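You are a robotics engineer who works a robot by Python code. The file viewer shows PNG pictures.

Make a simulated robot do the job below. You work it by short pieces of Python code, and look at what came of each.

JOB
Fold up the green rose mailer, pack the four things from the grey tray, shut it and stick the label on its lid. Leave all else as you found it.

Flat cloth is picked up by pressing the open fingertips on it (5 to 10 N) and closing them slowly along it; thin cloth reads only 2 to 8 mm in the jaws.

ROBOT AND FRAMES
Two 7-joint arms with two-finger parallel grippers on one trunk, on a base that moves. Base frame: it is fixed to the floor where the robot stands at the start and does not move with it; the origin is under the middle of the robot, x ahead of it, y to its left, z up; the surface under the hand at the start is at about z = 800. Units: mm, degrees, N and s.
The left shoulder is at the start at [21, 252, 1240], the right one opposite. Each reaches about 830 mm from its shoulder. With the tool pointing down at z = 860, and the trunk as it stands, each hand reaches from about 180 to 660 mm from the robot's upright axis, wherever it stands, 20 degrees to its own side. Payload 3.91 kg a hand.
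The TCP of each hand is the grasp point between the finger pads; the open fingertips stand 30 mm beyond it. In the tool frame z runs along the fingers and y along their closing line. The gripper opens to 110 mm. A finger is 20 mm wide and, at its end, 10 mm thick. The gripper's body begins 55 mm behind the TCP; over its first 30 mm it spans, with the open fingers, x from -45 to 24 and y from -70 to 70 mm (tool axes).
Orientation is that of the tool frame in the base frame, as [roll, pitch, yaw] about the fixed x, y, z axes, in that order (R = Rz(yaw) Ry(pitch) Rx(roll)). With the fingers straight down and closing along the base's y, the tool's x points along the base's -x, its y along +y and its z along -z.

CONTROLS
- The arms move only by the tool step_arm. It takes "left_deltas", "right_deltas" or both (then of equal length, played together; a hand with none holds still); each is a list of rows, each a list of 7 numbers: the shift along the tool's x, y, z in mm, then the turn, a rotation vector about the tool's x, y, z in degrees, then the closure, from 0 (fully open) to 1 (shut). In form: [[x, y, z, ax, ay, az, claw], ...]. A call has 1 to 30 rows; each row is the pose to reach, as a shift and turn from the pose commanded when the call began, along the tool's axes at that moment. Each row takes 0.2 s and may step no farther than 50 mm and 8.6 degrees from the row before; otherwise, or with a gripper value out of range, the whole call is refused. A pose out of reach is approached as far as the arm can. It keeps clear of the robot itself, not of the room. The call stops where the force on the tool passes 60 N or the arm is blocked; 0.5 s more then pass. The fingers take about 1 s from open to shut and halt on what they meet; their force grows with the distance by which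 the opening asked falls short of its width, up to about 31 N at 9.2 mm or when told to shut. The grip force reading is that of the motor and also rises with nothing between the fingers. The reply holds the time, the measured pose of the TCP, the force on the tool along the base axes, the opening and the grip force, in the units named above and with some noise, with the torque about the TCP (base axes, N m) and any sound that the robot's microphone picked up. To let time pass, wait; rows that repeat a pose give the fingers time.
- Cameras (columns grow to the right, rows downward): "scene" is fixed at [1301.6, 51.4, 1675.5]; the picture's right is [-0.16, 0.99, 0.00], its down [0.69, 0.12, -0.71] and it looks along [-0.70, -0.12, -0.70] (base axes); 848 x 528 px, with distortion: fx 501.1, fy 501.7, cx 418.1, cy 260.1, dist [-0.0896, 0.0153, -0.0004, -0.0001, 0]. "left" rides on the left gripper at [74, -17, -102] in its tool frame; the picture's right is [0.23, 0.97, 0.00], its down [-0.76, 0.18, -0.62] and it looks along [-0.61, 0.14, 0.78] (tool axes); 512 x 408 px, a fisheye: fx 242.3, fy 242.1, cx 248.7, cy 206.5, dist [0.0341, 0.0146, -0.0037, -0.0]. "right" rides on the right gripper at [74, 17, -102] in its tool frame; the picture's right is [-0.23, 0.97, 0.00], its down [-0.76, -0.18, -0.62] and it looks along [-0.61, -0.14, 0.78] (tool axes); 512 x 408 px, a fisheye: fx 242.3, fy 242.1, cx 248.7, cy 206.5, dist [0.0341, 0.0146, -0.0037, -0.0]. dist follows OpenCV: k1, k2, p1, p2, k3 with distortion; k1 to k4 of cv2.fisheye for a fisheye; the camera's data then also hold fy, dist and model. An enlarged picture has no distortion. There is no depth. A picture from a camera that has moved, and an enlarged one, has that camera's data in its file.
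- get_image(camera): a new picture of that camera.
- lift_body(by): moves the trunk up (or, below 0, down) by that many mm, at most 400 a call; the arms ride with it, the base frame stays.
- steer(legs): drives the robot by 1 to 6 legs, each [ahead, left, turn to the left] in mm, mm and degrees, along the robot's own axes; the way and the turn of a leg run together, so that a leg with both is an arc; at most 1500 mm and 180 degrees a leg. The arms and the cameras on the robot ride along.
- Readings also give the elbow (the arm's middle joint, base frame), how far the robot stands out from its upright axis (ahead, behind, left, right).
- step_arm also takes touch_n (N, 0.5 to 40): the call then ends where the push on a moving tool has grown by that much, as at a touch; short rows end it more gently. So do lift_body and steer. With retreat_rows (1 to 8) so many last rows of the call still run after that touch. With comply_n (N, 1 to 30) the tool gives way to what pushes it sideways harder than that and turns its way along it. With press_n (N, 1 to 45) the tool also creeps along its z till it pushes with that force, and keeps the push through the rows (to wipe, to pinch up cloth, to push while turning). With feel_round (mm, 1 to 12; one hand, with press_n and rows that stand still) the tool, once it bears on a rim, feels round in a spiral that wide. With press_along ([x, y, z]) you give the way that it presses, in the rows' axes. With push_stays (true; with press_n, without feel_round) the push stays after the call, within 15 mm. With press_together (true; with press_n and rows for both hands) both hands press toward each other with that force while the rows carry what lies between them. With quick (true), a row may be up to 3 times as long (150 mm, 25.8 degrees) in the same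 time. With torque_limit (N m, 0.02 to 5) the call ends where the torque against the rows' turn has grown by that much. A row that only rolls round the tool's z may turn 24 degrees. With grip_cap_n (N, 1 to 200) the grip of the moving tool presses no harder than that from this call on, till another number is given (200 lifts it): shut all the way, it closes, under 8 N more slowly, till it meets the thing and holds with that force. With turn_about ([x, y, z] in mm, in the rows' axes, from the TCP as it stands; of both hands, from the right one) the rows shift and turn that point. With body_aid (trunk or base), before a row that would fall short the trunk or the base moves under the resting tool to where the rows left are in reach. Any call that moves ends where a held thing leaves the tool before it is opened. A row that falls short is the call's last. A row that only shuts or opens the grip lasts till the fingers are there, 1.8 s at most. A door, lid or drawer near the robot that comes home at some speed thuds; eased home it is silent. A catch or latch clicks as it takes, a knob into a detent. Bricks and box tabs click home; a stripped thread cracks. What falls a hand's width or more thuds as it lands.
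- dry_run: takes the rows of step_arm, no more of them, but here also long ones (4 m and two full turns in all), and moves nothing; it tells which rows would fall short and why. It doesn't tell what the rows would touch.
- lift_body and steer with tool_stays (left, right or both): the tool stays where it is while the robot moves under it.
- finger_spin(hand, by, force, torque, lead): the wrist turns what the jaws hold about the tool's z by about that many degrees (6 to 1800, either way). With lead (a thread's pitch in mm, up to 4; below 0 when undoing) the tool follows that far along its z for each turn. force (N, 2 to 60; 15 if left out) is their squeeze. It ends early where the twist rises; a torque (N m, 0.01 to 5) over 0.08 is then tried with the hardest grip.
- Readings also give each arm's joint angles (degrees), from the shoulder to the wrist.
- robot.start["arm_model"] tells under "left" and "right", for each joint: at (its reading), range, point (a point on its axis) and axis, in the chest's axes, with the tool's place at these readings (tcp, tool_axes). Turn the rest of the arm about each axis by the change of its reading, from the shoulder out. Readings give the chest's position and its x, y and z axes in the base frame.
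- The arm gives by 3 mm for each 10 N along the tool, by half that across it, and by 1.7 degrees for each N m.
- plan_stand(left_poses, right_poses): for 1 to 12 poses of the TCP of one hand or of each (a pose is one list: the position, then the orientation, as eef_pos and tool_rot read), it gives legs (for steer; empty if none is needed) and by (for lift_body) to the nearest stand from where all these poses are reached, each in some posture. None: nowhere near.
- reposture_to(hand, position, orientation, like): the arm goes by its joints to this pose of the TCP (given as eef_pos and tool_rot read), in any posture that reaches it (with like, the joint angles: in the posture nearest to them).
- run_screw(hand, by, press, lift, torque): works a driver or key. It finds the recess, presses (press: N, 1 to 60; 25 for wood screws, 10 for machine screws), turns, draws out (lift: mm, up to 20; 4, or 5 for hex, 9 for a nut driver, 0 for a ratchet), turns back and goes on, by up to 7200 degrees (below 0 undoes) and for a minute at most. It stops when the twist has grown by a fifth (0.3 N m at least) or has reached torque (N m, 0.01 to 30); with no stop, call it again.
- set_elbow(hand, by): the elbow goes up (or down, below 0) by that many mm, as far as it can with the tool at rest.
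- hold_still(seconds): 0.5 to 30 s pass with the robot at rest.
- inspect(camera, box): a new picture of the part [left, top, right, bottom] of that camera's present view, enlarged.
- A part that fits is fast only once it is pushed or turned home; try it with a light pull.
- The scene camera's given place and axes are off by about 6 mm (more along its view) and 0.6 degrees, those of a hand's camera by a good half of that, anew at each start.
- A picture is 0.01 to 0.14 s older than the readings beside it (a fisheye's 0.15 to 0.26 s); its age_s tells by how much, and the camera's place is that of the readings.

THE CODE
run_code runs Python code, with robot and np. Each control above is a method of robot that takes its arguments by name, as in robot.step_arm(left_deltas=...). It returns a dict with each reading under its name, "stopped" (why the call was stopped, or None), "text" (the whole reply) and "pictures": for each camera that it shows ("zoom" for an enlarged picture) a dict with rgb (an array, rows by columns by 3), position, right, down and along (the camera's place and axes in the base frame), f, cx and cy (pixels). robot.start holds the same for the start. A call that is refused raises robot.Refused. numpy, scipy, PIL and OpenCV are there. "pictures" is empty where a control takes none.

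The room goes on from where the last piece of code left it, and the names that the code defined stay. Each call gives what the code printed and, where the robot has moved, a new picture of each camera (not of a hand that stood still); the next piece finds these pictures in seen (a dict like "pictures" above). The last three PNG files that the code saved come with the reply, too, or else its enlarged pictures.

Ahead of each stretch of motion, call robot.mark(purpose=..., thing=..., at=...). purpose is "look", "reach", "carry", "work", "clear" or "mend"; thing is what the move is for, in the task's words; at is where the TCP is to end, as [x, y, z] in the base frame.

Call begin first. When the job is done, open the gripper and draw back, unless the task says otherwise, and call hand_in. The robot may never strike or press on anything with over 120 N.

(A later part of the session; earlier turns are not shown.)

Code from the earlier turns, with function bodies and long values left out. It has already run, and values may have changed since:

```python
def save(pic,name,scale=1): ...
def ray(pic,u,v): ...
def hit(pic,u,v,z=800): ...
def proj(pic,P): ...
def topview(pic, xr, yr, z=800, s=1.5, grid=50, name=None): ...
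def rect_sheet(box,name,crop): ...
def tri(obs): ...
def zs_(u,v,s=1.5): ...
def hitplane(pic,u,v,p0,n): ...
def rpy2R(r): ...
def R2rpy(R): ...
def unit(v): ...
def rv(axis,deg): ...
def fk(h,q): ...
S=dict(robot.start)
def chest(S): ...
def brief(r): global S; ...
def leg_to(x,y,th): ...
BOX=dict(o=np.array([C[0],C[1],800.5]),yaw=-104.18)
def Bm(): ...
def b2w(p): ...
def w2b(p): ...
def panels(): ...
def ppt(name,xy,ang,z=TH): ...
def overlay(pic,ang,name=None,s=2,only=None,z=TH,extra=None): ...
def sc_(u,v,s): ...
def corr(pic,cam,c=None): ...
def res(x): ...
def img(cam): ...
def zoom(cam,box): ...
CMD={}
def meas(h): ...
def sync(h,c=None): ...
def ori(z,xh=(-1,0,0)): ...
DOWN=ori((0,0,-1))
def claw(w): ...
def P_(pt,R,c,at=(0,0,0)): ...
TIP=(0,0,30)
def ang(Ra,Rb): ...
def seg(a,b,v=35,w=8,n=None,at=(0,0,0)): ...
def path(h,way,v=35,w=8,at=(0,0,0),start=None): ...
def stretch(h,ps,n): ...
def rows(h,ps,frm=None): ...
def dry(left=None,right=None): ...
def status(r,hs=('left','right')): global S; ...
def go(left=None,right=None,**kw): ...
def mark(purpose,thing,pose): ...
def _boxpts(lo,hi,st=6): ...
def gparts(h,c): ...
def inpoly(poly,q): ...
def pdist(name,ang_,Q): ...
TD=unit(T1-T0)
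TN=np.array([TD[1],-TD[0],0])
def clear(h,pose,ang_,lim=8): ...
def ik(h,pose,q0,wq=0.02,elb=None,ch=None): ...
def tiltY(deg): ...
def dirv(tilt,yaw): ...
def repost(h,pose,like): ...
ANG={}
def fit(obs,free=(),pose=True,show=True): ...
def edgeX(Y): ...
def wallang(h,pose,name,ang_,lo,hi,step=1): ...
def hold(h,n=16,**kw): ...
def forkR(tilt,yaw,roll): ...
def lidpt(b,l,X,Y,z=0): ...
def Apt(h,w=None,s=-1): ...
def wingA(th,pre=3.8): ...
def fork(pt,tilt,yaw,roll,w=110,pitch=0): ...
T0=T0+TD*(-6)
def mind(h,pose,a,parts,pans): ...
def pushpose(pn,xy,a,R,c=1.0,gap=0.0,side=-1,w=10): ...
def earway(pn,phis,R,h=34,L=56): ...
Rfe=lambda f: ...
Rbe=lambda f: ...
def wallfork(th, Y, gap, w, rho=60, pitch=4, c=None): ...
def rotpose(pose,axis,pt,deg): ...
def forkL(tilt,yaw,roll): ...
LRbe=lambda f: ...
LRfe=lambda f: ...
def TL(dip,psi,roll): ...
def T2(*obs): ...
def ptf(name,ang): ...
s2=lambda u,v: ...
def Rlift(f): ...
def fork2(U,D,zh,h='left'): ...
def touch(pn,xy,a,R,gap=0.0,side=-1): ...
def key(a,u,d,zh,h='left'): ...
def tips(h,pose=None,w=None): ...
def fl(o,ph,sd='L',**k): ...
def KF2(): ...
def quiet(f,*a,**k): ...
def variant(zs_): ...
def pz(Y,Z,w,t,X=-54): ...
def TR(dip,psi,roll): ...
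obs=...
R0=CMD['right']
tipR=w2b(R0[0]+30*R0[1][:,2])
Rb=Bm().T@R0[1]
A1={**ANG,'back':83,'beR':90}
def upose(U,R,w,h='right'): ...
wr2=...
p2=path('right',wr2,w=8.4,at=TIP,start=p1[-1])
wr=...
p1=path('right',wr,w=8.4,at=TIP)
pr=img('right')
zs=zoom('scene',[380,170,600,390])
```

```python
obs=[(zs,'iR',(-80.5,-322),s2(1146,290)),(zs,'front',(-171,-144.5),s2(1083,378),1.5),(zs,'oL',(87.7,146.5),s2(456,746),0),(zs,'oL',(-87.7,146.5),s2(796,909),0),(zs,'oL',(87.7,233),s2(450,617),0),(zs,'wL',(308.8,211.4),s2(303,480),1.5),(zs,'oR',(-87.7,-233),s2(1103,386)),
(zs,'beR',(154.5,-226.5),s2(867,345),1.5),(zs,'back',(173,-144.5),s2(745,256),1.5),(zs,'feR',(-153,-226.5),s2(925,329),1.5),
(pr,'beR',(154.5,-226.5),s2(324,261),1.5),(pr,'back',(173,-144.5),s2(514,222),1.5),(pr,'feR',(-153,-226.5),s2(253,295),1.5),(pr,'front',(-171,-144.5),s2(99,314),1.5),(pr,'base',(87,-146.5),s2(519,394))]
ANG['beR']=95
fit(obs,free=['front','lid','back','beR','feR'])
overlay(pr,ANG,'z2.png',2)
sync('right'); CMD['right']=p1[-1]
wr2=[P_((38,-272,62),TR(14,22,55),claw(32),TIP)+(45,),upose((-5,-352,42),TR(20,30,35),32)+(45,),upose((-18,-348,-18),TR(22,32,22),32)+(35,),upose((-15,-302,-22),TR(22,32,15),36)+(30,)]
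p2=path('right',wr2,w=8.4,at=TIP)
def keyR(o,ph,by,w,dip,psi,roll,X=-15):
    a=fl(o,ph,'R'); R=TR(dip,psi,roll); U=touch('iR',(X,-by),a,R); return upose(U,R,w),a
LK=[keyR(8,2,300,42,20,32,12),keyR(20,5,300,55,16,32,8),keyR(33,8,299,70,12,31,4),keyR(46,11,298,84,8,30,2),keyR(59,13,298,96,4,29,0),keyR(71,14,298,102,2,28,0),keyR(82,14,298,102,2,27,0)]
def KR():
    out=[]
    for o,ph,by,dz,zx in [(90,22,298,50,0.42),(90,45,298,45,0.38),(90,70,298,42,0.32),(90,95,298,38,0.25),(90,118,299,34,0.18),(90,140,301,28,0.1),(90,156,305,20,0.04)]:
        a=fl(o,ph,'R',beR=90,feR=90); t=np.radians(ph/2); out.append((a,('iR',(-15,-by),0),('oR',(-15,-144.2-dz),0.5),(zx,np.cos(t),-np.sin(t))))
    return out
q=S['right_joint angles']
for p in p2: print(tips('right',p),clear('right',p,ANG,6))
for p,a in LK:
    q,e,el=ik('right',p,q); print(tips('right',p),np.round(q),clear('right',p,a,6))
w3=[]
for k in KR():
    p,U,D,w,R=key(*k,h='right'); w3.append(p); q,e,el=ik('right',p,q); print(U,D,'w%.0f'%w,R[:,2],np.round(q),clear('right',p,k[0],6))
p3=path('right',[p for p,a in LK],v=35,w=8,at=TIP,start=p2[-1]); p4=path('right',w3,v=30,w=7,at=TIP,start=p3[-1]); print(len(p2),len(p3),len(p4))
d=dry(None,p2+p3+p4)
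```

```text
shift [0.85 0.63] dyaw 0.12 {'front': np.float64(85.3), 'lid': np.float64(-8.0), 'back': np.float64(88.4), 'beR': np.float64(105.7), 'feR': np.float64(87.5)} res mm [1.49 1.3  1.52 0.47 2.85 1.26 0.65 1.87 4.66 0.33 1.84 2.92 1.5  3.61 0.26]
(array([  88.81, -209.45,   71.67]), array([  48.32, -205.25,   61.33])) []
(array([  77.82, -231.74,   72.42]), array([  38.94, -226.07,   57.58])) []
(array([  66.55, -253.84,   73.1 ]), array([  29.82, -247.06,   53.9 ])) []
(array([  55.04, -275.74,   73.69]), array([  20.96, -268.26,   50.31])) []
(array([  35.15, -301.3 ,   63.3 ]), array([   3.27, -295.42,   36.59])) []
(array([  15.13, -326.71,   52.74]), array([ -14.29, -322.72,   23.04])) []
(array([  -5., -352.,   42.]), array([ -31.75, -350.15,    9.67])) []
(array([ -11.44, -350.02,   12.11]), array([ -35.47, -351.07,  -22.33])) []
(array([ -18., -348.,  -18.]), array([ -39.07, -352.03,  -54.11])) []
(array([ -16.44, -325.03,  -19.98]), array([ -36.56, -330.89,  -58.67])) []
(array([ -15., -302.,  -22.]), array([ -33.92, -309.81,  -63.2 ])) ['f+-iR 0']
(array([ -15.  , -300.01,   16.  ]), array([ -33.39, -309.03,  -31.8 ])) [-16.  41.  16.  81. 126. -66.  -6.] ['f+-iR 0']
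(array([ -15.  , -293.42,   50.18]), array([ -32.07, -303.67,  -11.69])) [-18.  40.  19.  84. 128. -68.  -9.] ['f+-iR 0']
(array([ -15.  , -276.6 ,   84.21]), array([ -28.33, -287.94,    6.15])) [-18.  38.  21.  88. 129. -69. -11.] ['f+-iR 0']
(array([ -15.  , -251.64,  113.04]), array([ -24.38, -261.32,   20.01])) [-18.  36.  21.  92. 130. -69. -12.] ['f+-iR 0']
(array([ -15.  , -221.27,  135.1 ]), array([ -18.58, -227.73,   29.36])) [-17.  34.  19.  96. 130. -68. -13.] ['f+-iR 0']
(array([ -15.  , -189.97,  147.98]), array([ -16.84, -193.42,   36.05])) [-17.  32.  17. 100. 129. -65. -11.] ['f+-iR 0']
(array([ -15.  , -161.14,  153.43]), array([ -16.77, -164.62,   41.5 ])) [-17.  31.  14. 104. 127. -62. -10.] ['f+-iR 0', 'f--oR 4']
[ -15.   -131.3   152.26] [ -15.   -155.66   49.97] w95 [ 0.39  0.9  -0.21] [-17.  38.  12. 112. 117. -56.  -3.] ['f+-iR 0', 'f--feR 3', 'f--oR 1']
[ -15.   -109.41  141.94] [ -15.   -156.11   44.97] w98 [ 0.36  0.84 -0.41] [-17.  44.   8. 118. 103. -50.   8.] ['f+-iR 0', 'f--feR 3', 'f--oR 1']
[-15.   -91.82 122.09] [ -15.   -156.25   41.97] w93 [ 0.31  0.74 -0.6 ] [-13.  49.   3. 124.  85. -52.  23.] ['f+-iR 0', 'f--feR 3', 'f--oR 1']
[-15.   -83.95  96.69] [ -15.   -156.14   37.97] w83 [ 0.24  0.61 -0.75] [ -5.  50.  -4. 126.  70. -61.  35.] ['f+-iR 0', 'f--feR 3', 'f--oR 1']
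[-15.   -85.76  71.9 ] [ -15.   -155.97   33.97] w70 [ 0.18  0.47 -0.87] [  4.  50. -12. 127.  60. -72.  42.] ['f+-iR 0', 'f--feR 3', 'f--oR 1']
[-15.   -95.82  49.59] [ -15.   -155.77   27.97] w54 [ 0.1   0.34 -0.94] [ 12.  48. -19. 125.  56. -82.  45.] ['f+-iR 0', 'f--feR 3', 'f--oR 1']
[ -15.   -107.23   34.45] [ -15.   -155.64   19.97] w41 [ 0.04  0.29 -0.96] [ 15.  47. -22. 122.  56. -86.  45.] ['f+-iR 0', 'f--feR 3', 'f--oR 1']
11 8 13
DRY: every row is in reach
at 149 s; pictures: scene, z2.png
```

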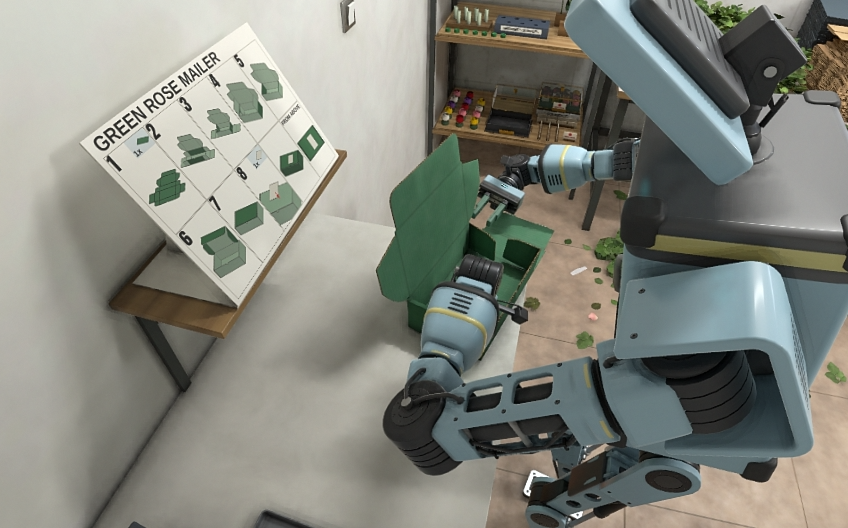

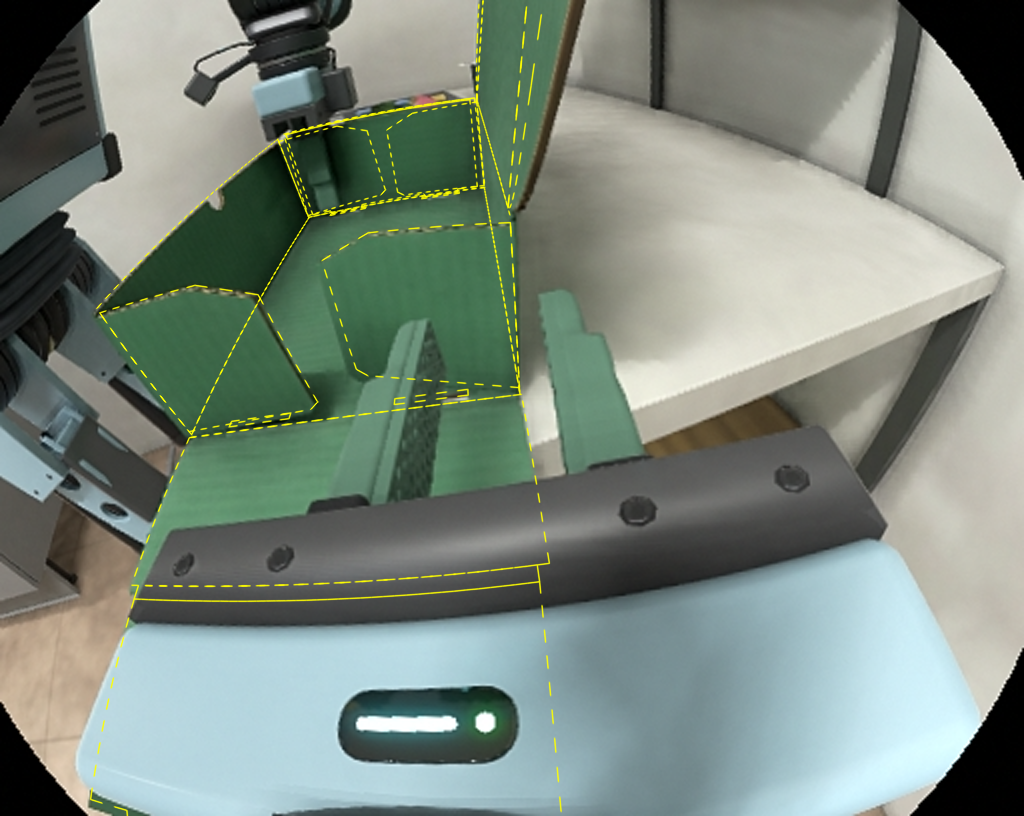

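```python
p4=path('right',w3[:5],v=30,w=7,at=TIP,start=p3[-1])
mark('reach','right side flap of the mailer',p2[-1])
d=dry(None,p2+p3+p4)
r=go(None,p2)
mark('work','fold the right side wall up and its inner wall over the ears',p4[-1])
r=go(None,p3+p4)
print(np.array(S['left_contact_force'])@Bm(),np.array(S['right_ft_torque'])@Bm(),tips('right'))
pr=img('right'); pl=img('left'); zs=zoom('scene',[380,170,600,390]); save(zs,'z1.png',2); save(pr,'z2.png',2); save(pl,'z3.png',2)
```

```text
DRY: every row is in reach
t=151.9 stopped: None {"right joints allow a turn about the tool's z of": [200.0, -170.0]}
   right tcp(box) [ -37.36 -331.38  -33.4 ] tip [ -22.58 -307.85  -44.7 ] F(box) [-0.87  0.84 -0.3 ] w 35.9 g 0.0 dev [ 1.84 -1.89 -2.04] 0.3 q [-12.  42.   9.  74. 129. -64.  -9.]
t=156.0 stopped: None {"right joints allow a turn about the tool's z of": [170.0, -230.0]}
   right tcp(box) [ -20.09 -135.05   79.5 ] tip [ -14.72 -120.78   53.67] F(box) [0.46 0.19 6.7 ] w 70.2 g 1.5 dev [ 0.23 -0.15  0.59] 0.6 q [ 10.  60. -22. 126.  63. -62.  48.]
[ 0.47  1.26 12.2 ] [ 0.34  0.01 -0.04] (array([-14.84, -85.67,  73.04]), array([ -14.6 , -155.89,   34.29]))
at 156 s; pictures: scene, right, z1.png, z2.png, z3.png
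```

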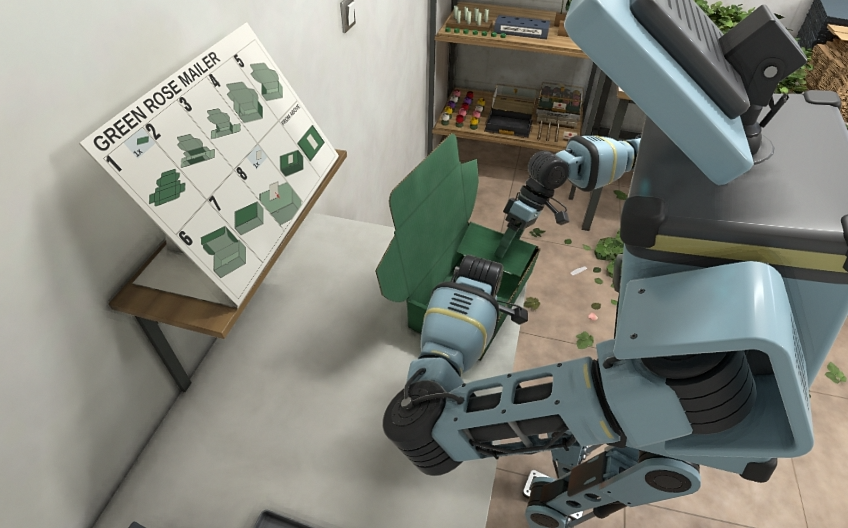

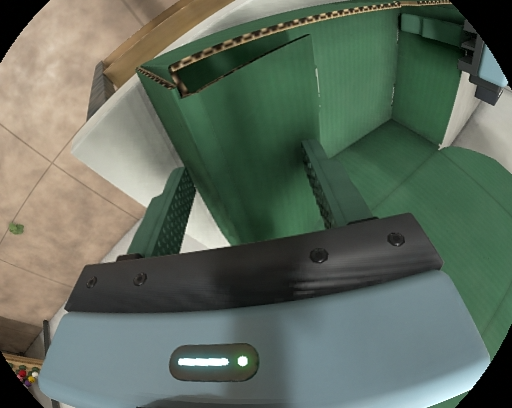

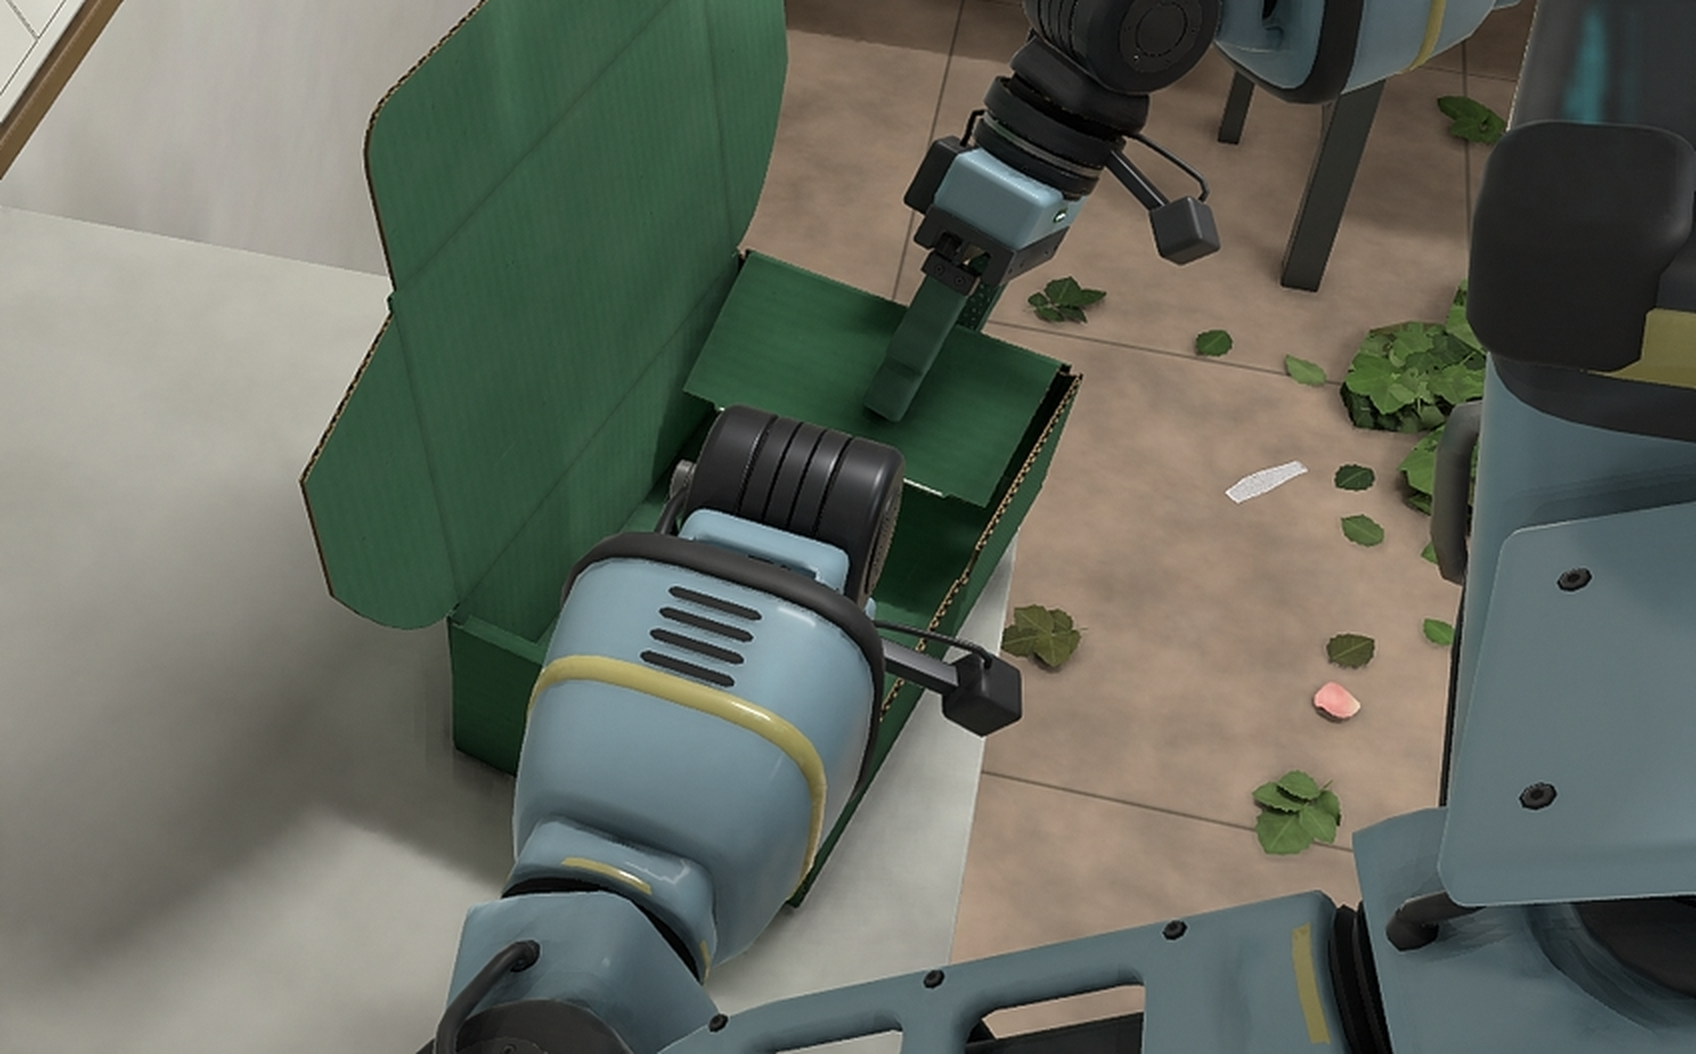

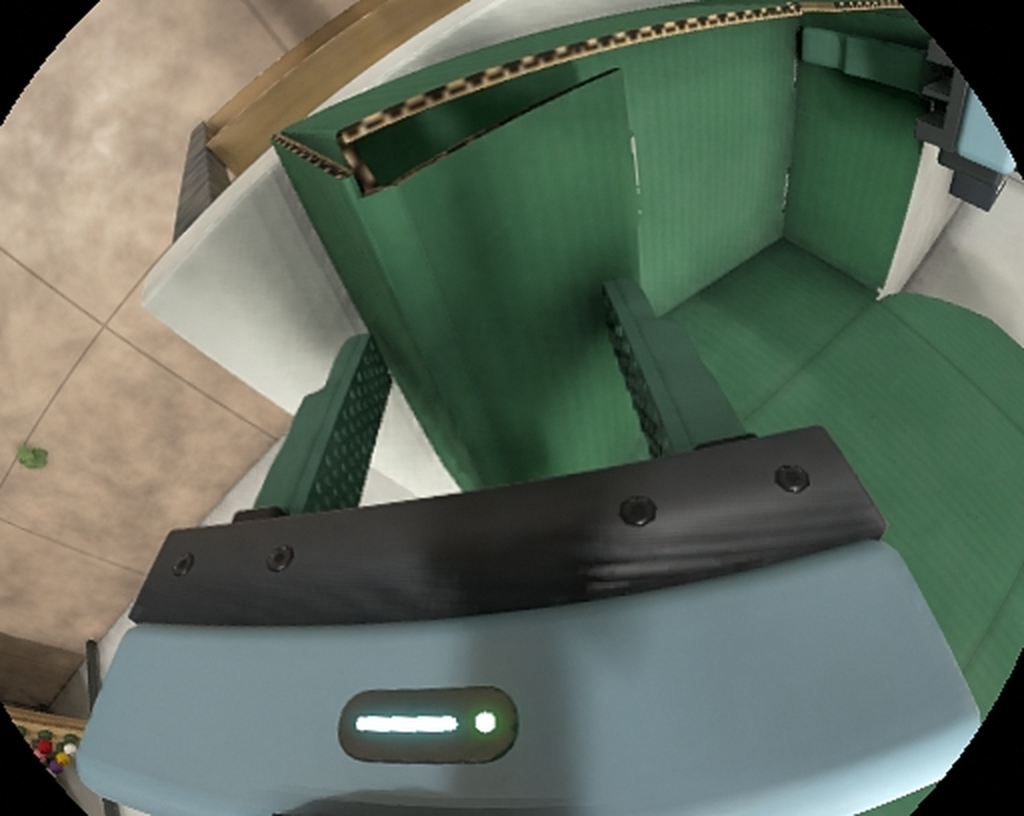

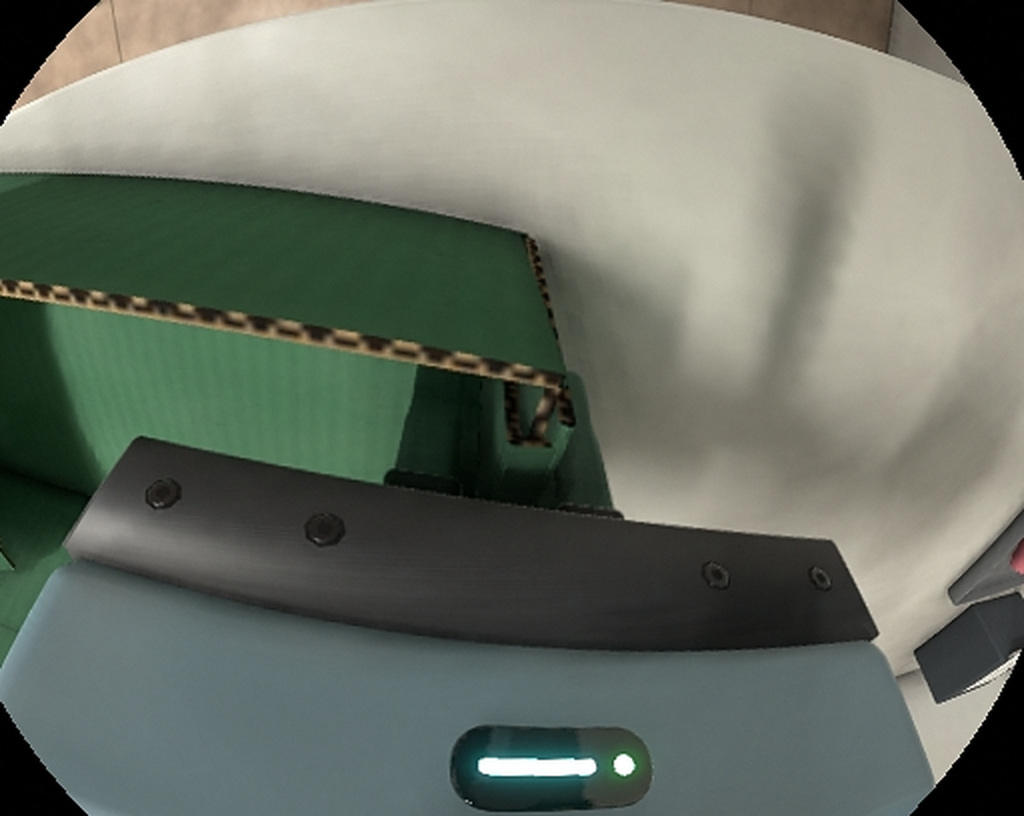

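```python
p5=path('right',w3[5:],v=14,w=6,at=TIP); print(len(p5))
mark('work','fold the right inner wall down over the ears',p5[-1])
r=go(None,p5,touch_n=14)
print(np.array(S['left_contact_force'])@Bm(),np.array(S['right_ft_torque'])@Bm(),tips('right'))
pr=img('right'); zs=zoom('scene',[420,200,560,300]); save(zs,'z1.png',1); save(pr,'z2.png',2)
```

```text
3
t=157.8 stopped: stopped in row 3 (right hand): the held thing left the tool; the commanded pose is now the measured one {"right joints allow a turn about the tool's z of": [160.0, -230.0], 'stopped in row 3 (right hand)': 'the held thing left the tool; the commanded pose is now the measured one'}
   right tcp(box) [ -14.32 -139.54   55.5 ] tip [ -13.13 -131.23   26.7 ] F(box) [ 0.3   1.41 -0.9 ] w 39.2 g 2.2 dev [ 1.88  0.49 -0.43] 0.6 q [ 21.  54. -32. 122.  58. -80.  49.]
[-0.43  0.26  0.  ] [ 0.04 -0.01 -0.02] (array([ -13.15, -107.59,   33.51]), array([ -13.11, -154.87,   19.88]))
at 158 s; pictures: scene, right, z1.png, z2.png
```

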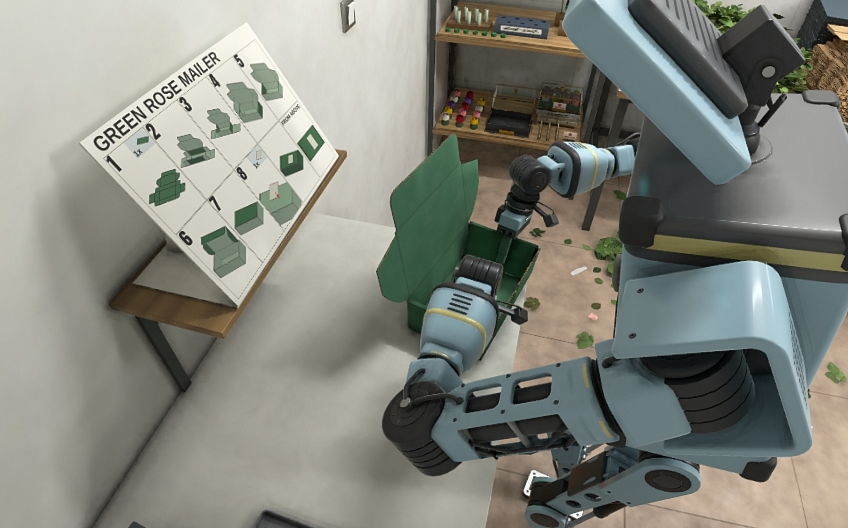

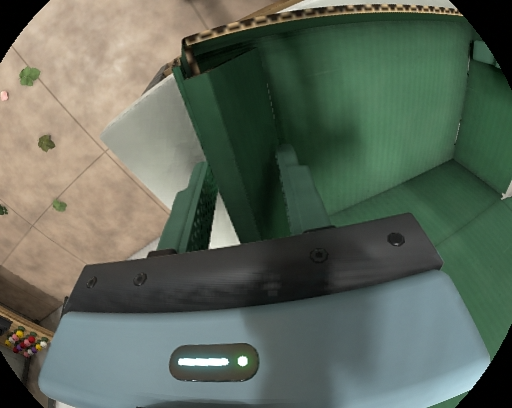

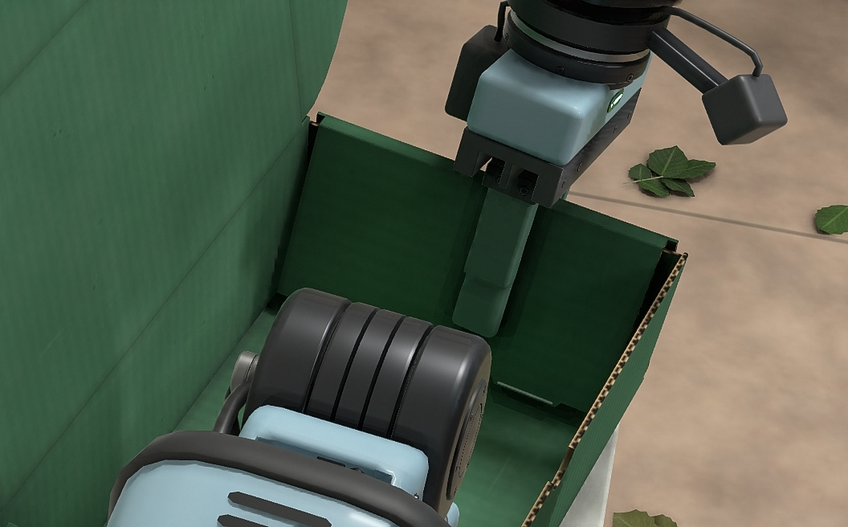

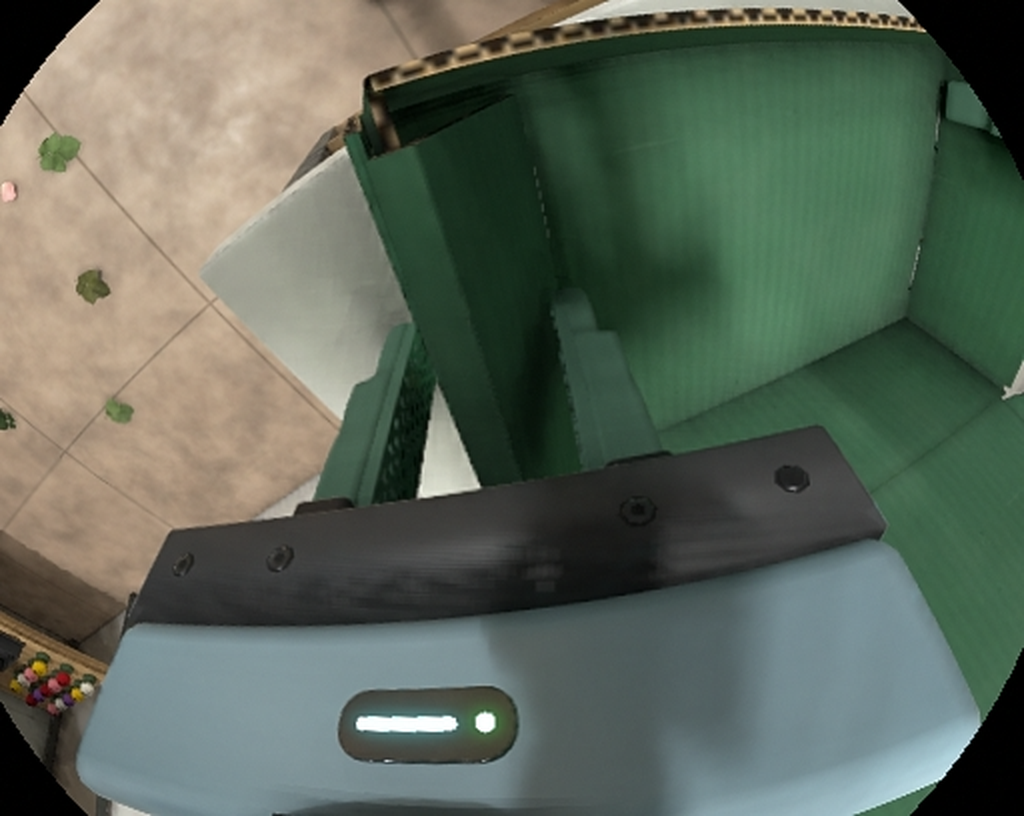

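```python
sync('left',1.0); sync('right',claw(39))
def pzr(Y,Z,w,t,X=-13): return P_((X,-Y,Z),rv([1,0,0],t)@DOWN,claw(w),TIP)
pp_=[pzr(132.5,20,35,9),pzr(134.7,15,30,4),pzr(138.5,15,23,3),pzr(141.5,16,17,3),pzr(144.8,16.5,0,1.5),pzr(145.2,16.5,0,0),pzr(145.2,16.5,0,0)]
mark('work','press the right inner wall out against the ears',pp_[-1])
r=go(None,pp_,grip_cap_n=31); print(np.array(S['left_contact_force'])@Bm(),np.array(S['right_ft_torque'])@Bm())
if S['right_width']<11.5 and not r['stopped'] and r.get('heard','').count('click')<2:
    pp_=[pzr(145.2,z,0,0) for z in (15,13,11,9,7.5,7.5)]
    mark('work','press the right inner wall down into its slots',pp_[-1])
    r=go(None,pp_,grip_cap_n=10); print(np.array(S['left_contact_force'])@Bm(),np.array(S['right_ft_torque'])@Bm())
```

```text
t=159.7 stopped: None {"right joints allow a turn about the tool's z of": [140.0, -240.0]}
   right tcp(box) [ -12.31 -145.95   48.7 ] tip [ -12.25 -146.     18.7 ] F(box) [-1.58 -0.09  6.1 ] w 8.7 g 31.1 dev [ 0.69 -0.75  2.2 ] 0.3 q [ 30.  48. -41. 120.  48. -97.  55.]
[-0.06 -1.21 -0.5 ] [0.1  0.35 0.07]
t=161.0 stopped: None {"right joints allow a turn about the tool's z of": [150.0, -240.0], 'heard': 'click, click'}
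   right tcp(box) [ -12.68 -146.09   42.  ] tip [ -12.52 -146.04   12.  ] F(box) [ 1.12  1.52 15.6 ] w 9.5 g 10.9 dev [ 0.32 -0.89  4.5 ] 0.5 q [ 30.  48. -41. 120.  47. -96.  54.]
[ 0.61 -1.26  0.3 ] [0.1  0.07 0.04]
at 161 s; pictures: scene, right
```

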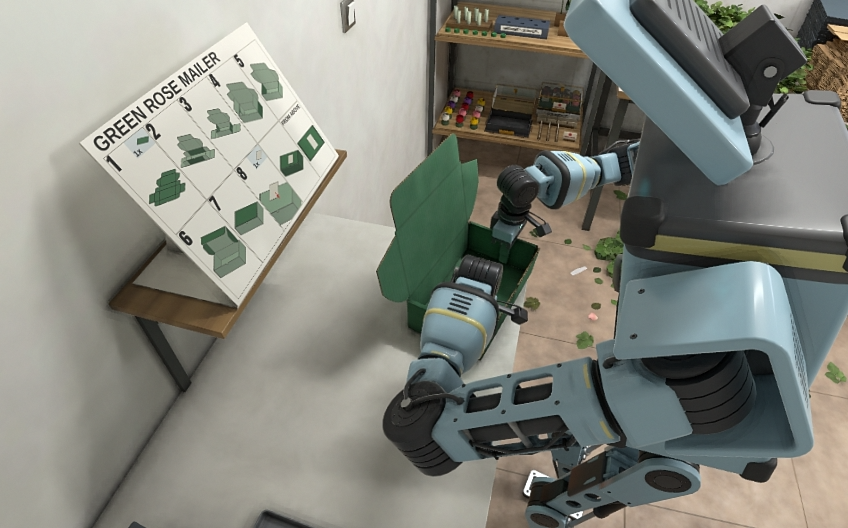

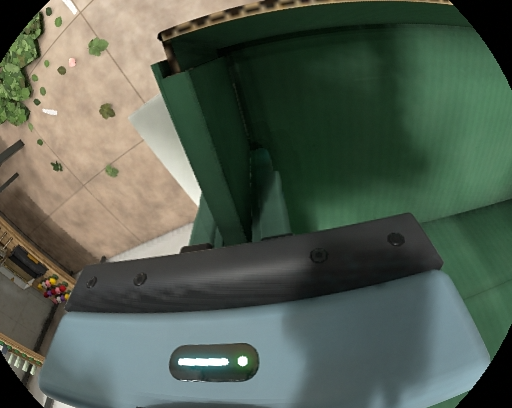

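```python
ANG.update(oR=90,sR=90,iR=90,feR=90,beR=90)
print(T0,TD,TN,BOX)
def tf(P): P=np.r_[np.array(P,float)[:2],T0[2] if len(T0)>2 else 0][:len(T0)]; return np.array([(P-T0)@TD,(P-T0)@TN])
for n,P in [('box',BOX['o']),('robot',(741.6,383.7)),('rose heads',(1160,-215)),('foil',(1185,0)),('cool',(1272,-135)),('food',(1260,-242)),('card',(1275,20)),('label',(1185,-330)),('trayL',(1060,0)),('dustpan',(1130,500))]: print(n,tf(P))
print(S['stands out'], S['robot x, y, heading'], S['chest position'])
pl=img('left'); ps=img('scene'); zl=zoom('left',[400,200,511,370]); save(zl,'z1.png',2); save(ps,'z2.png',2)
```

```text
[338.3  206.64 799.  ] [ 0.99 -0.11  0.  ] [-0.11 -0.99  0.  ] {'o': array([520.83,  70.76, 800.3 ]), 'yaw': np.float64(-111.72030089995944)}
box [196.69 114.43]
robot [ 380.76 -221.42]
rose heads [864.02 326.26]
foil [864.61 109.81]
cool [966.28 234.14]
food [966.42 341.81]
card [951.78  79.79]
label [901.83 437.71]
trayL [740.4  123.91]
dustpan [ 753.56 -380.79]
[385.0, 280.0, 382.0, 566.0] [741.6, 383.6, -105.9] [740.7, 382.7, 1245.0]
at 161 s; pictures: z1.png, z2.png
```

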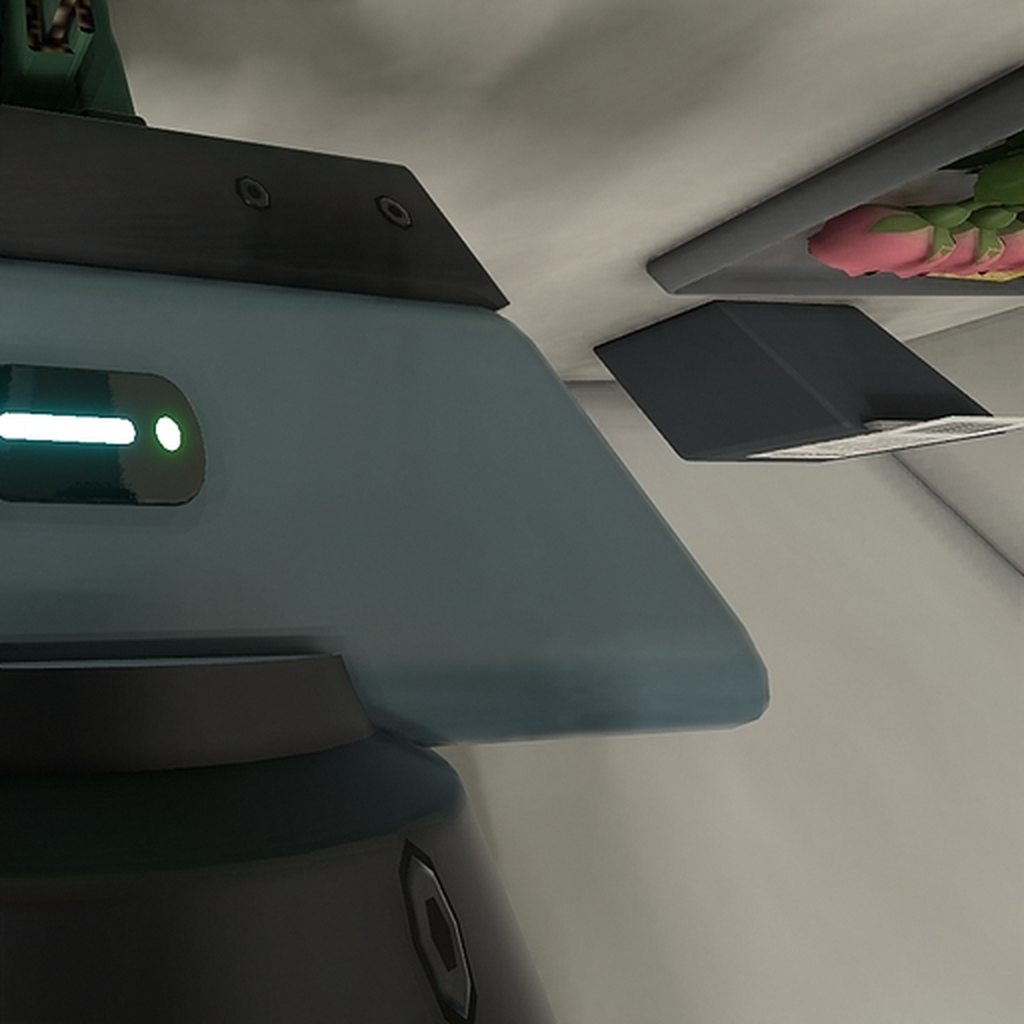

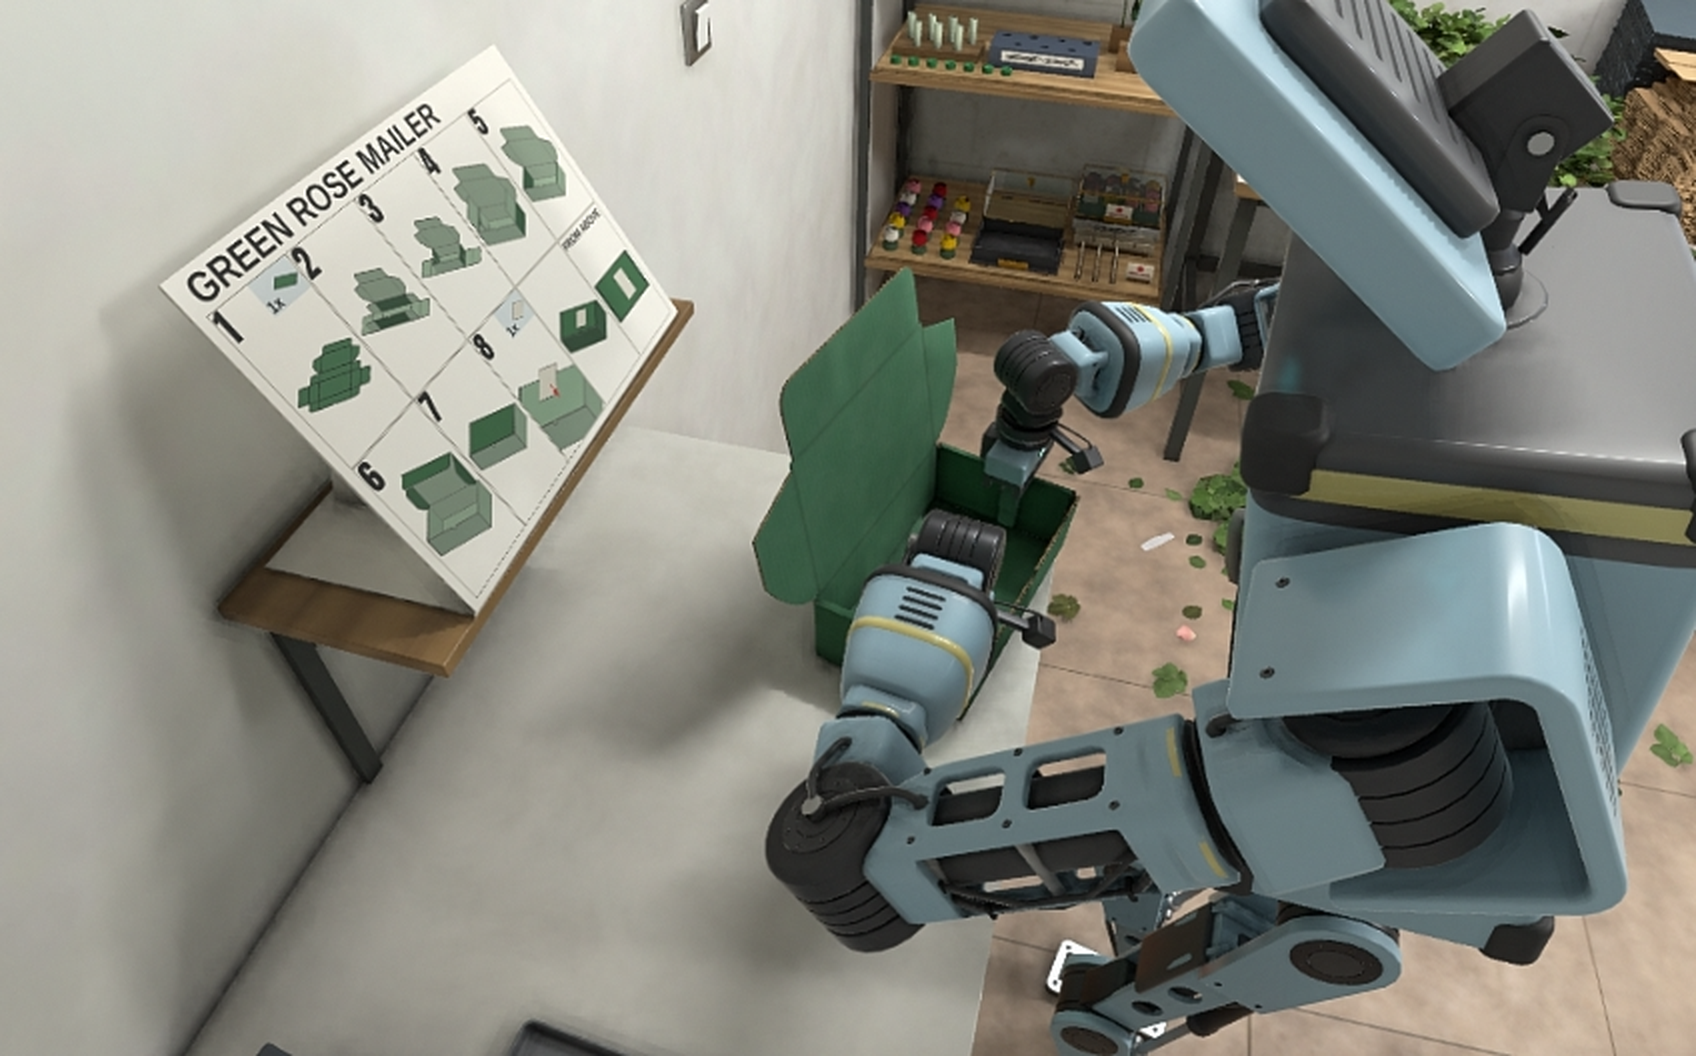

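```python
def moved(pose,c,dz,deg,sh=(0,0,0)):
    Rz=rv([0,0,1],deg); c=np.array(c); return (c+Rz@(pose[0]-c)+np.array([0,0,dz])+np.array(sh),Rz@pose[1],pose[2])
M={h:(*meas(h),1.0) for h in ('left','right')}
rel={h:(w2b(M[h][0]),Bm().T@M[h][1]) for h in M}
ways={h:[moved(M[h],BOX['o'],dz,dg) for dz,dg in ((4,0),(11,1.5),(17,3.7),(20,5.3),(21,5.8))] for h in M}
d=dry(ways['left'],ways['right'])
tgt=T0+585*TD-225*TN; x,y,hd=S['robot x, y, heading']; dh=-96.3-hd; hm=np.radians(hd+dh/2); dx,dy=tgt[0]-x,tgt[1]-y
leg=[float(dx*np.cos(hm)+dy*np.sin(hm)),float(-dx*np.sin(hm)+dy*np.cos(hm)),float(dh)]; print(tgt,leg)
if 'every row' in d['text']:
    mark('carry','mailer, to the table beside the tray',T0+458*TD+136*TN+147*TD+np.array([0,0,44]))
    r=go(ways['left'],ways['right'],grip_cap_n=14)
    if not r['stopped']:
        r=robot.steer(legs=[leg]); status(r); print(S['robot x, y, heading'])
        for h in M: sync(h,1.0); print(tf(meas(h)[0]),meas(h)[0])
```

```text
DRY: every row is in reach
[944.94 364.22 799.  ] [-20.12712472888164, 203.27189481630907, 9.600000000000009]
t=162.4 stopped: None {"left joints allow a turn about the tool's z of": [280.0, -100.0], "right joints allow a turn about the tool's z of": [140.0, -230.0]}
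   left tcp(box) [-69.75 136.34  64.  ] tip [-69.76 136.39  34.  ] F(box) [-1.06  0.22  0.1 ] w 9.4 g 14.9 dev [ 2.24 -0.67  2.6 ] 0.4 q [ 66.  18. -87. 111.  54. -94.  91.]
   right tcp(box) [   2.14 -148.16   63.3 ] tip [   2.23 -148.04   33.3 ] F(box) [-0.05  0.95 -1.  ] w 9.4 g 15.5 dev [-0.01 -1.53  0.3 ] 0.2 q [ 33.  49. -41. 119.  50. -98.  48.]
t=168.5 stopped: stopped in leg 1: the robot was blocked (the scanner: something stands in the base's way); the commanded pose is now the measured one {'stops so far': 1, 'stopped in leg 1': "the robot was blocked (the scanner: something stands in the base's way); the commanded pose is now the measured one"}
   left tcp(box) [-121.32  328.49   61.3 ] tip [-121.2   328.63   31.3 ] F(box) [ 0.26 -0.65 -0.1 ] w 9.4 g 14.8 dev [-49.33 191.49  -0.1 ] 7.5 q [ 66.  18. -87. 111.  54. -94.  91.]
   right tcp(box) [-11.95  54.73  62.3 ] tip [-11.78  54.94  32.3 ] F(box) [ 1.41  0.24 -1.7 ] w 9.4 g 14.7 dev [-14.1  201.36  -0.7 ] 7.4 q [ 33.  49. -41. 119.  50. -98.  48.]
[901.7, 366.4, -98.2]
[545.53  83.74] [870.9  61.9 861.6]
[252.64 117.29] [576.1  61.6 862.6]
at 168 s; pictures: scene, right, left
```

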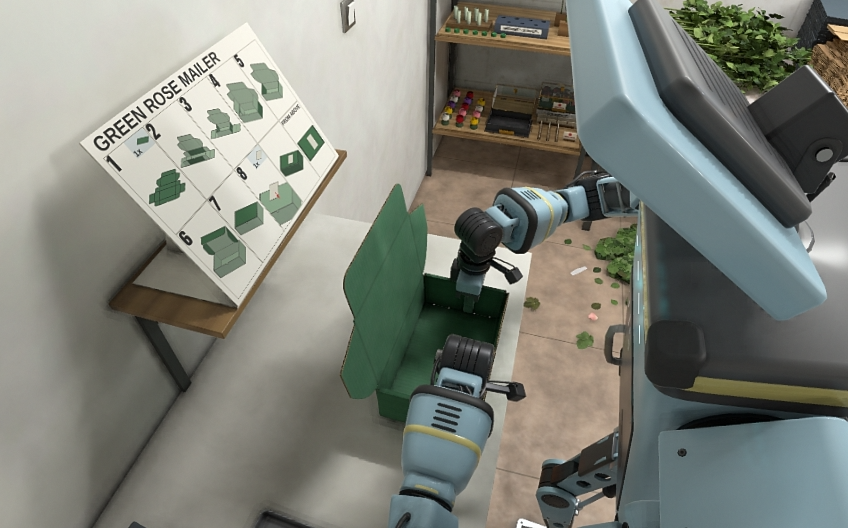

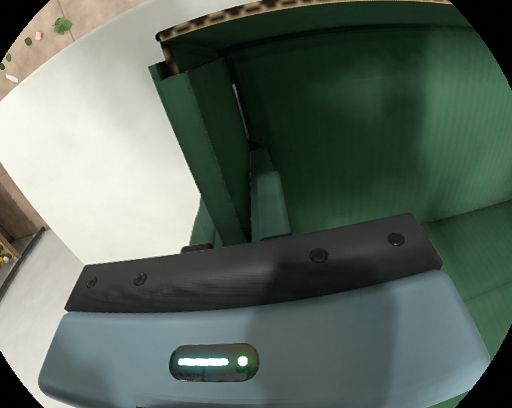

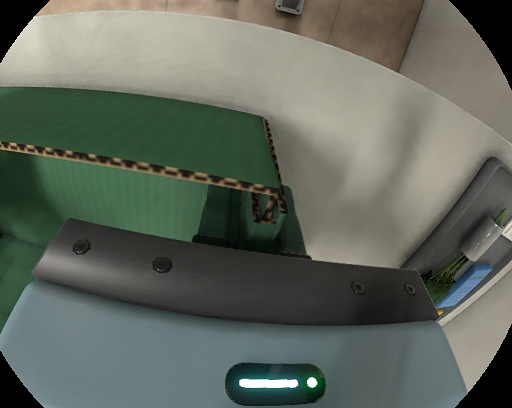

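```python
def boxfromhands():
    pL,pR=meas('left')[0],meas('right')[0]; a=rel['left'][0]-rel['right'][0]; b=pL-pR
    yaw=np.degrees(np.arctan2(b[1],b[0])-np.arctan2(a[1],a[0])); o=(pL+pR)/2-rv([0,0,1],yaw)@((rel['left'][0]+rel['right'][0])/2)
    return o,(yaw+180)%360-180
o,yaw=boxfromhands(); print(o,tf(o),yaw)
tg=T0+470*TD+135*TN; sh=np.r_[(tg-o)[:2],0]; dy=-96.3-yaw; dz=800.3-o[2]; print(sh,dy,dz)
M={h:(*meas(h),1.0) for h in ('left','right')}
ways={h:[moved(M[h],o,dz*b,dy*a,sh*a) for a,b in ((0.15,0),(0.45,0.1),(0.75,0.25),(0.95,0.5),(1,0.8),(1,1.0),(1,1.03))] for h in M}
d=dry(ways['left'],ways['right'])
if 'every row' in d['text']:
    mark('carry','mailer, set down beside the tray',ways['left'][-1])
    r=go(ways['left'],ways['right'])
    o,yaw=boxfromhands(); print(o,tf(o),yaw); BOX['o'][:2]=o[:2]; BOX['yaw']=yaw
    pl=img('left'); save(pl,'z1.png',2)
```

```text
[719.36  26.74 820.9 ] [398.92 135.77] -98.7918921516431
[70.71 -7.26  0.  ] 2.4918921516431 -20.600000000000023
DRY: every row is in reach
t=170.2 stopped: None {"left joints allow a turn about the tool's z of": [290.0, -110.0], "right joints allow a turn about the tool's z of": [140.0, -240.0], 'stops so far': 1}
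   left tcp(box) [-147.25  391.15   40.5 ] tip [-147.16  391.39   10.5 ] F(box) [0.69 0.17 0.5 ] w 9.4 g 15.0 dev [-1.03 -1.75  0.42] 0.2 q [ 62.  30. -87. 118.  51. -91.  90.]
   right tcp(box) [-25.14 125.69  42.7 ] tip [-24.94 125.75  12.7 ] F(box) [-1.34 -1.5   3.  ] w 9.4 g 14.6 dev [-0.1   1.54  1.62] 0.3 q [  36.   38.  -48.  116.   44. -101.   51.]
[790.45  20.03 800.7 ] [470.31 134.42] -95.86832937398655
at 170 s; pictures: scene, right, left, z1.png
```

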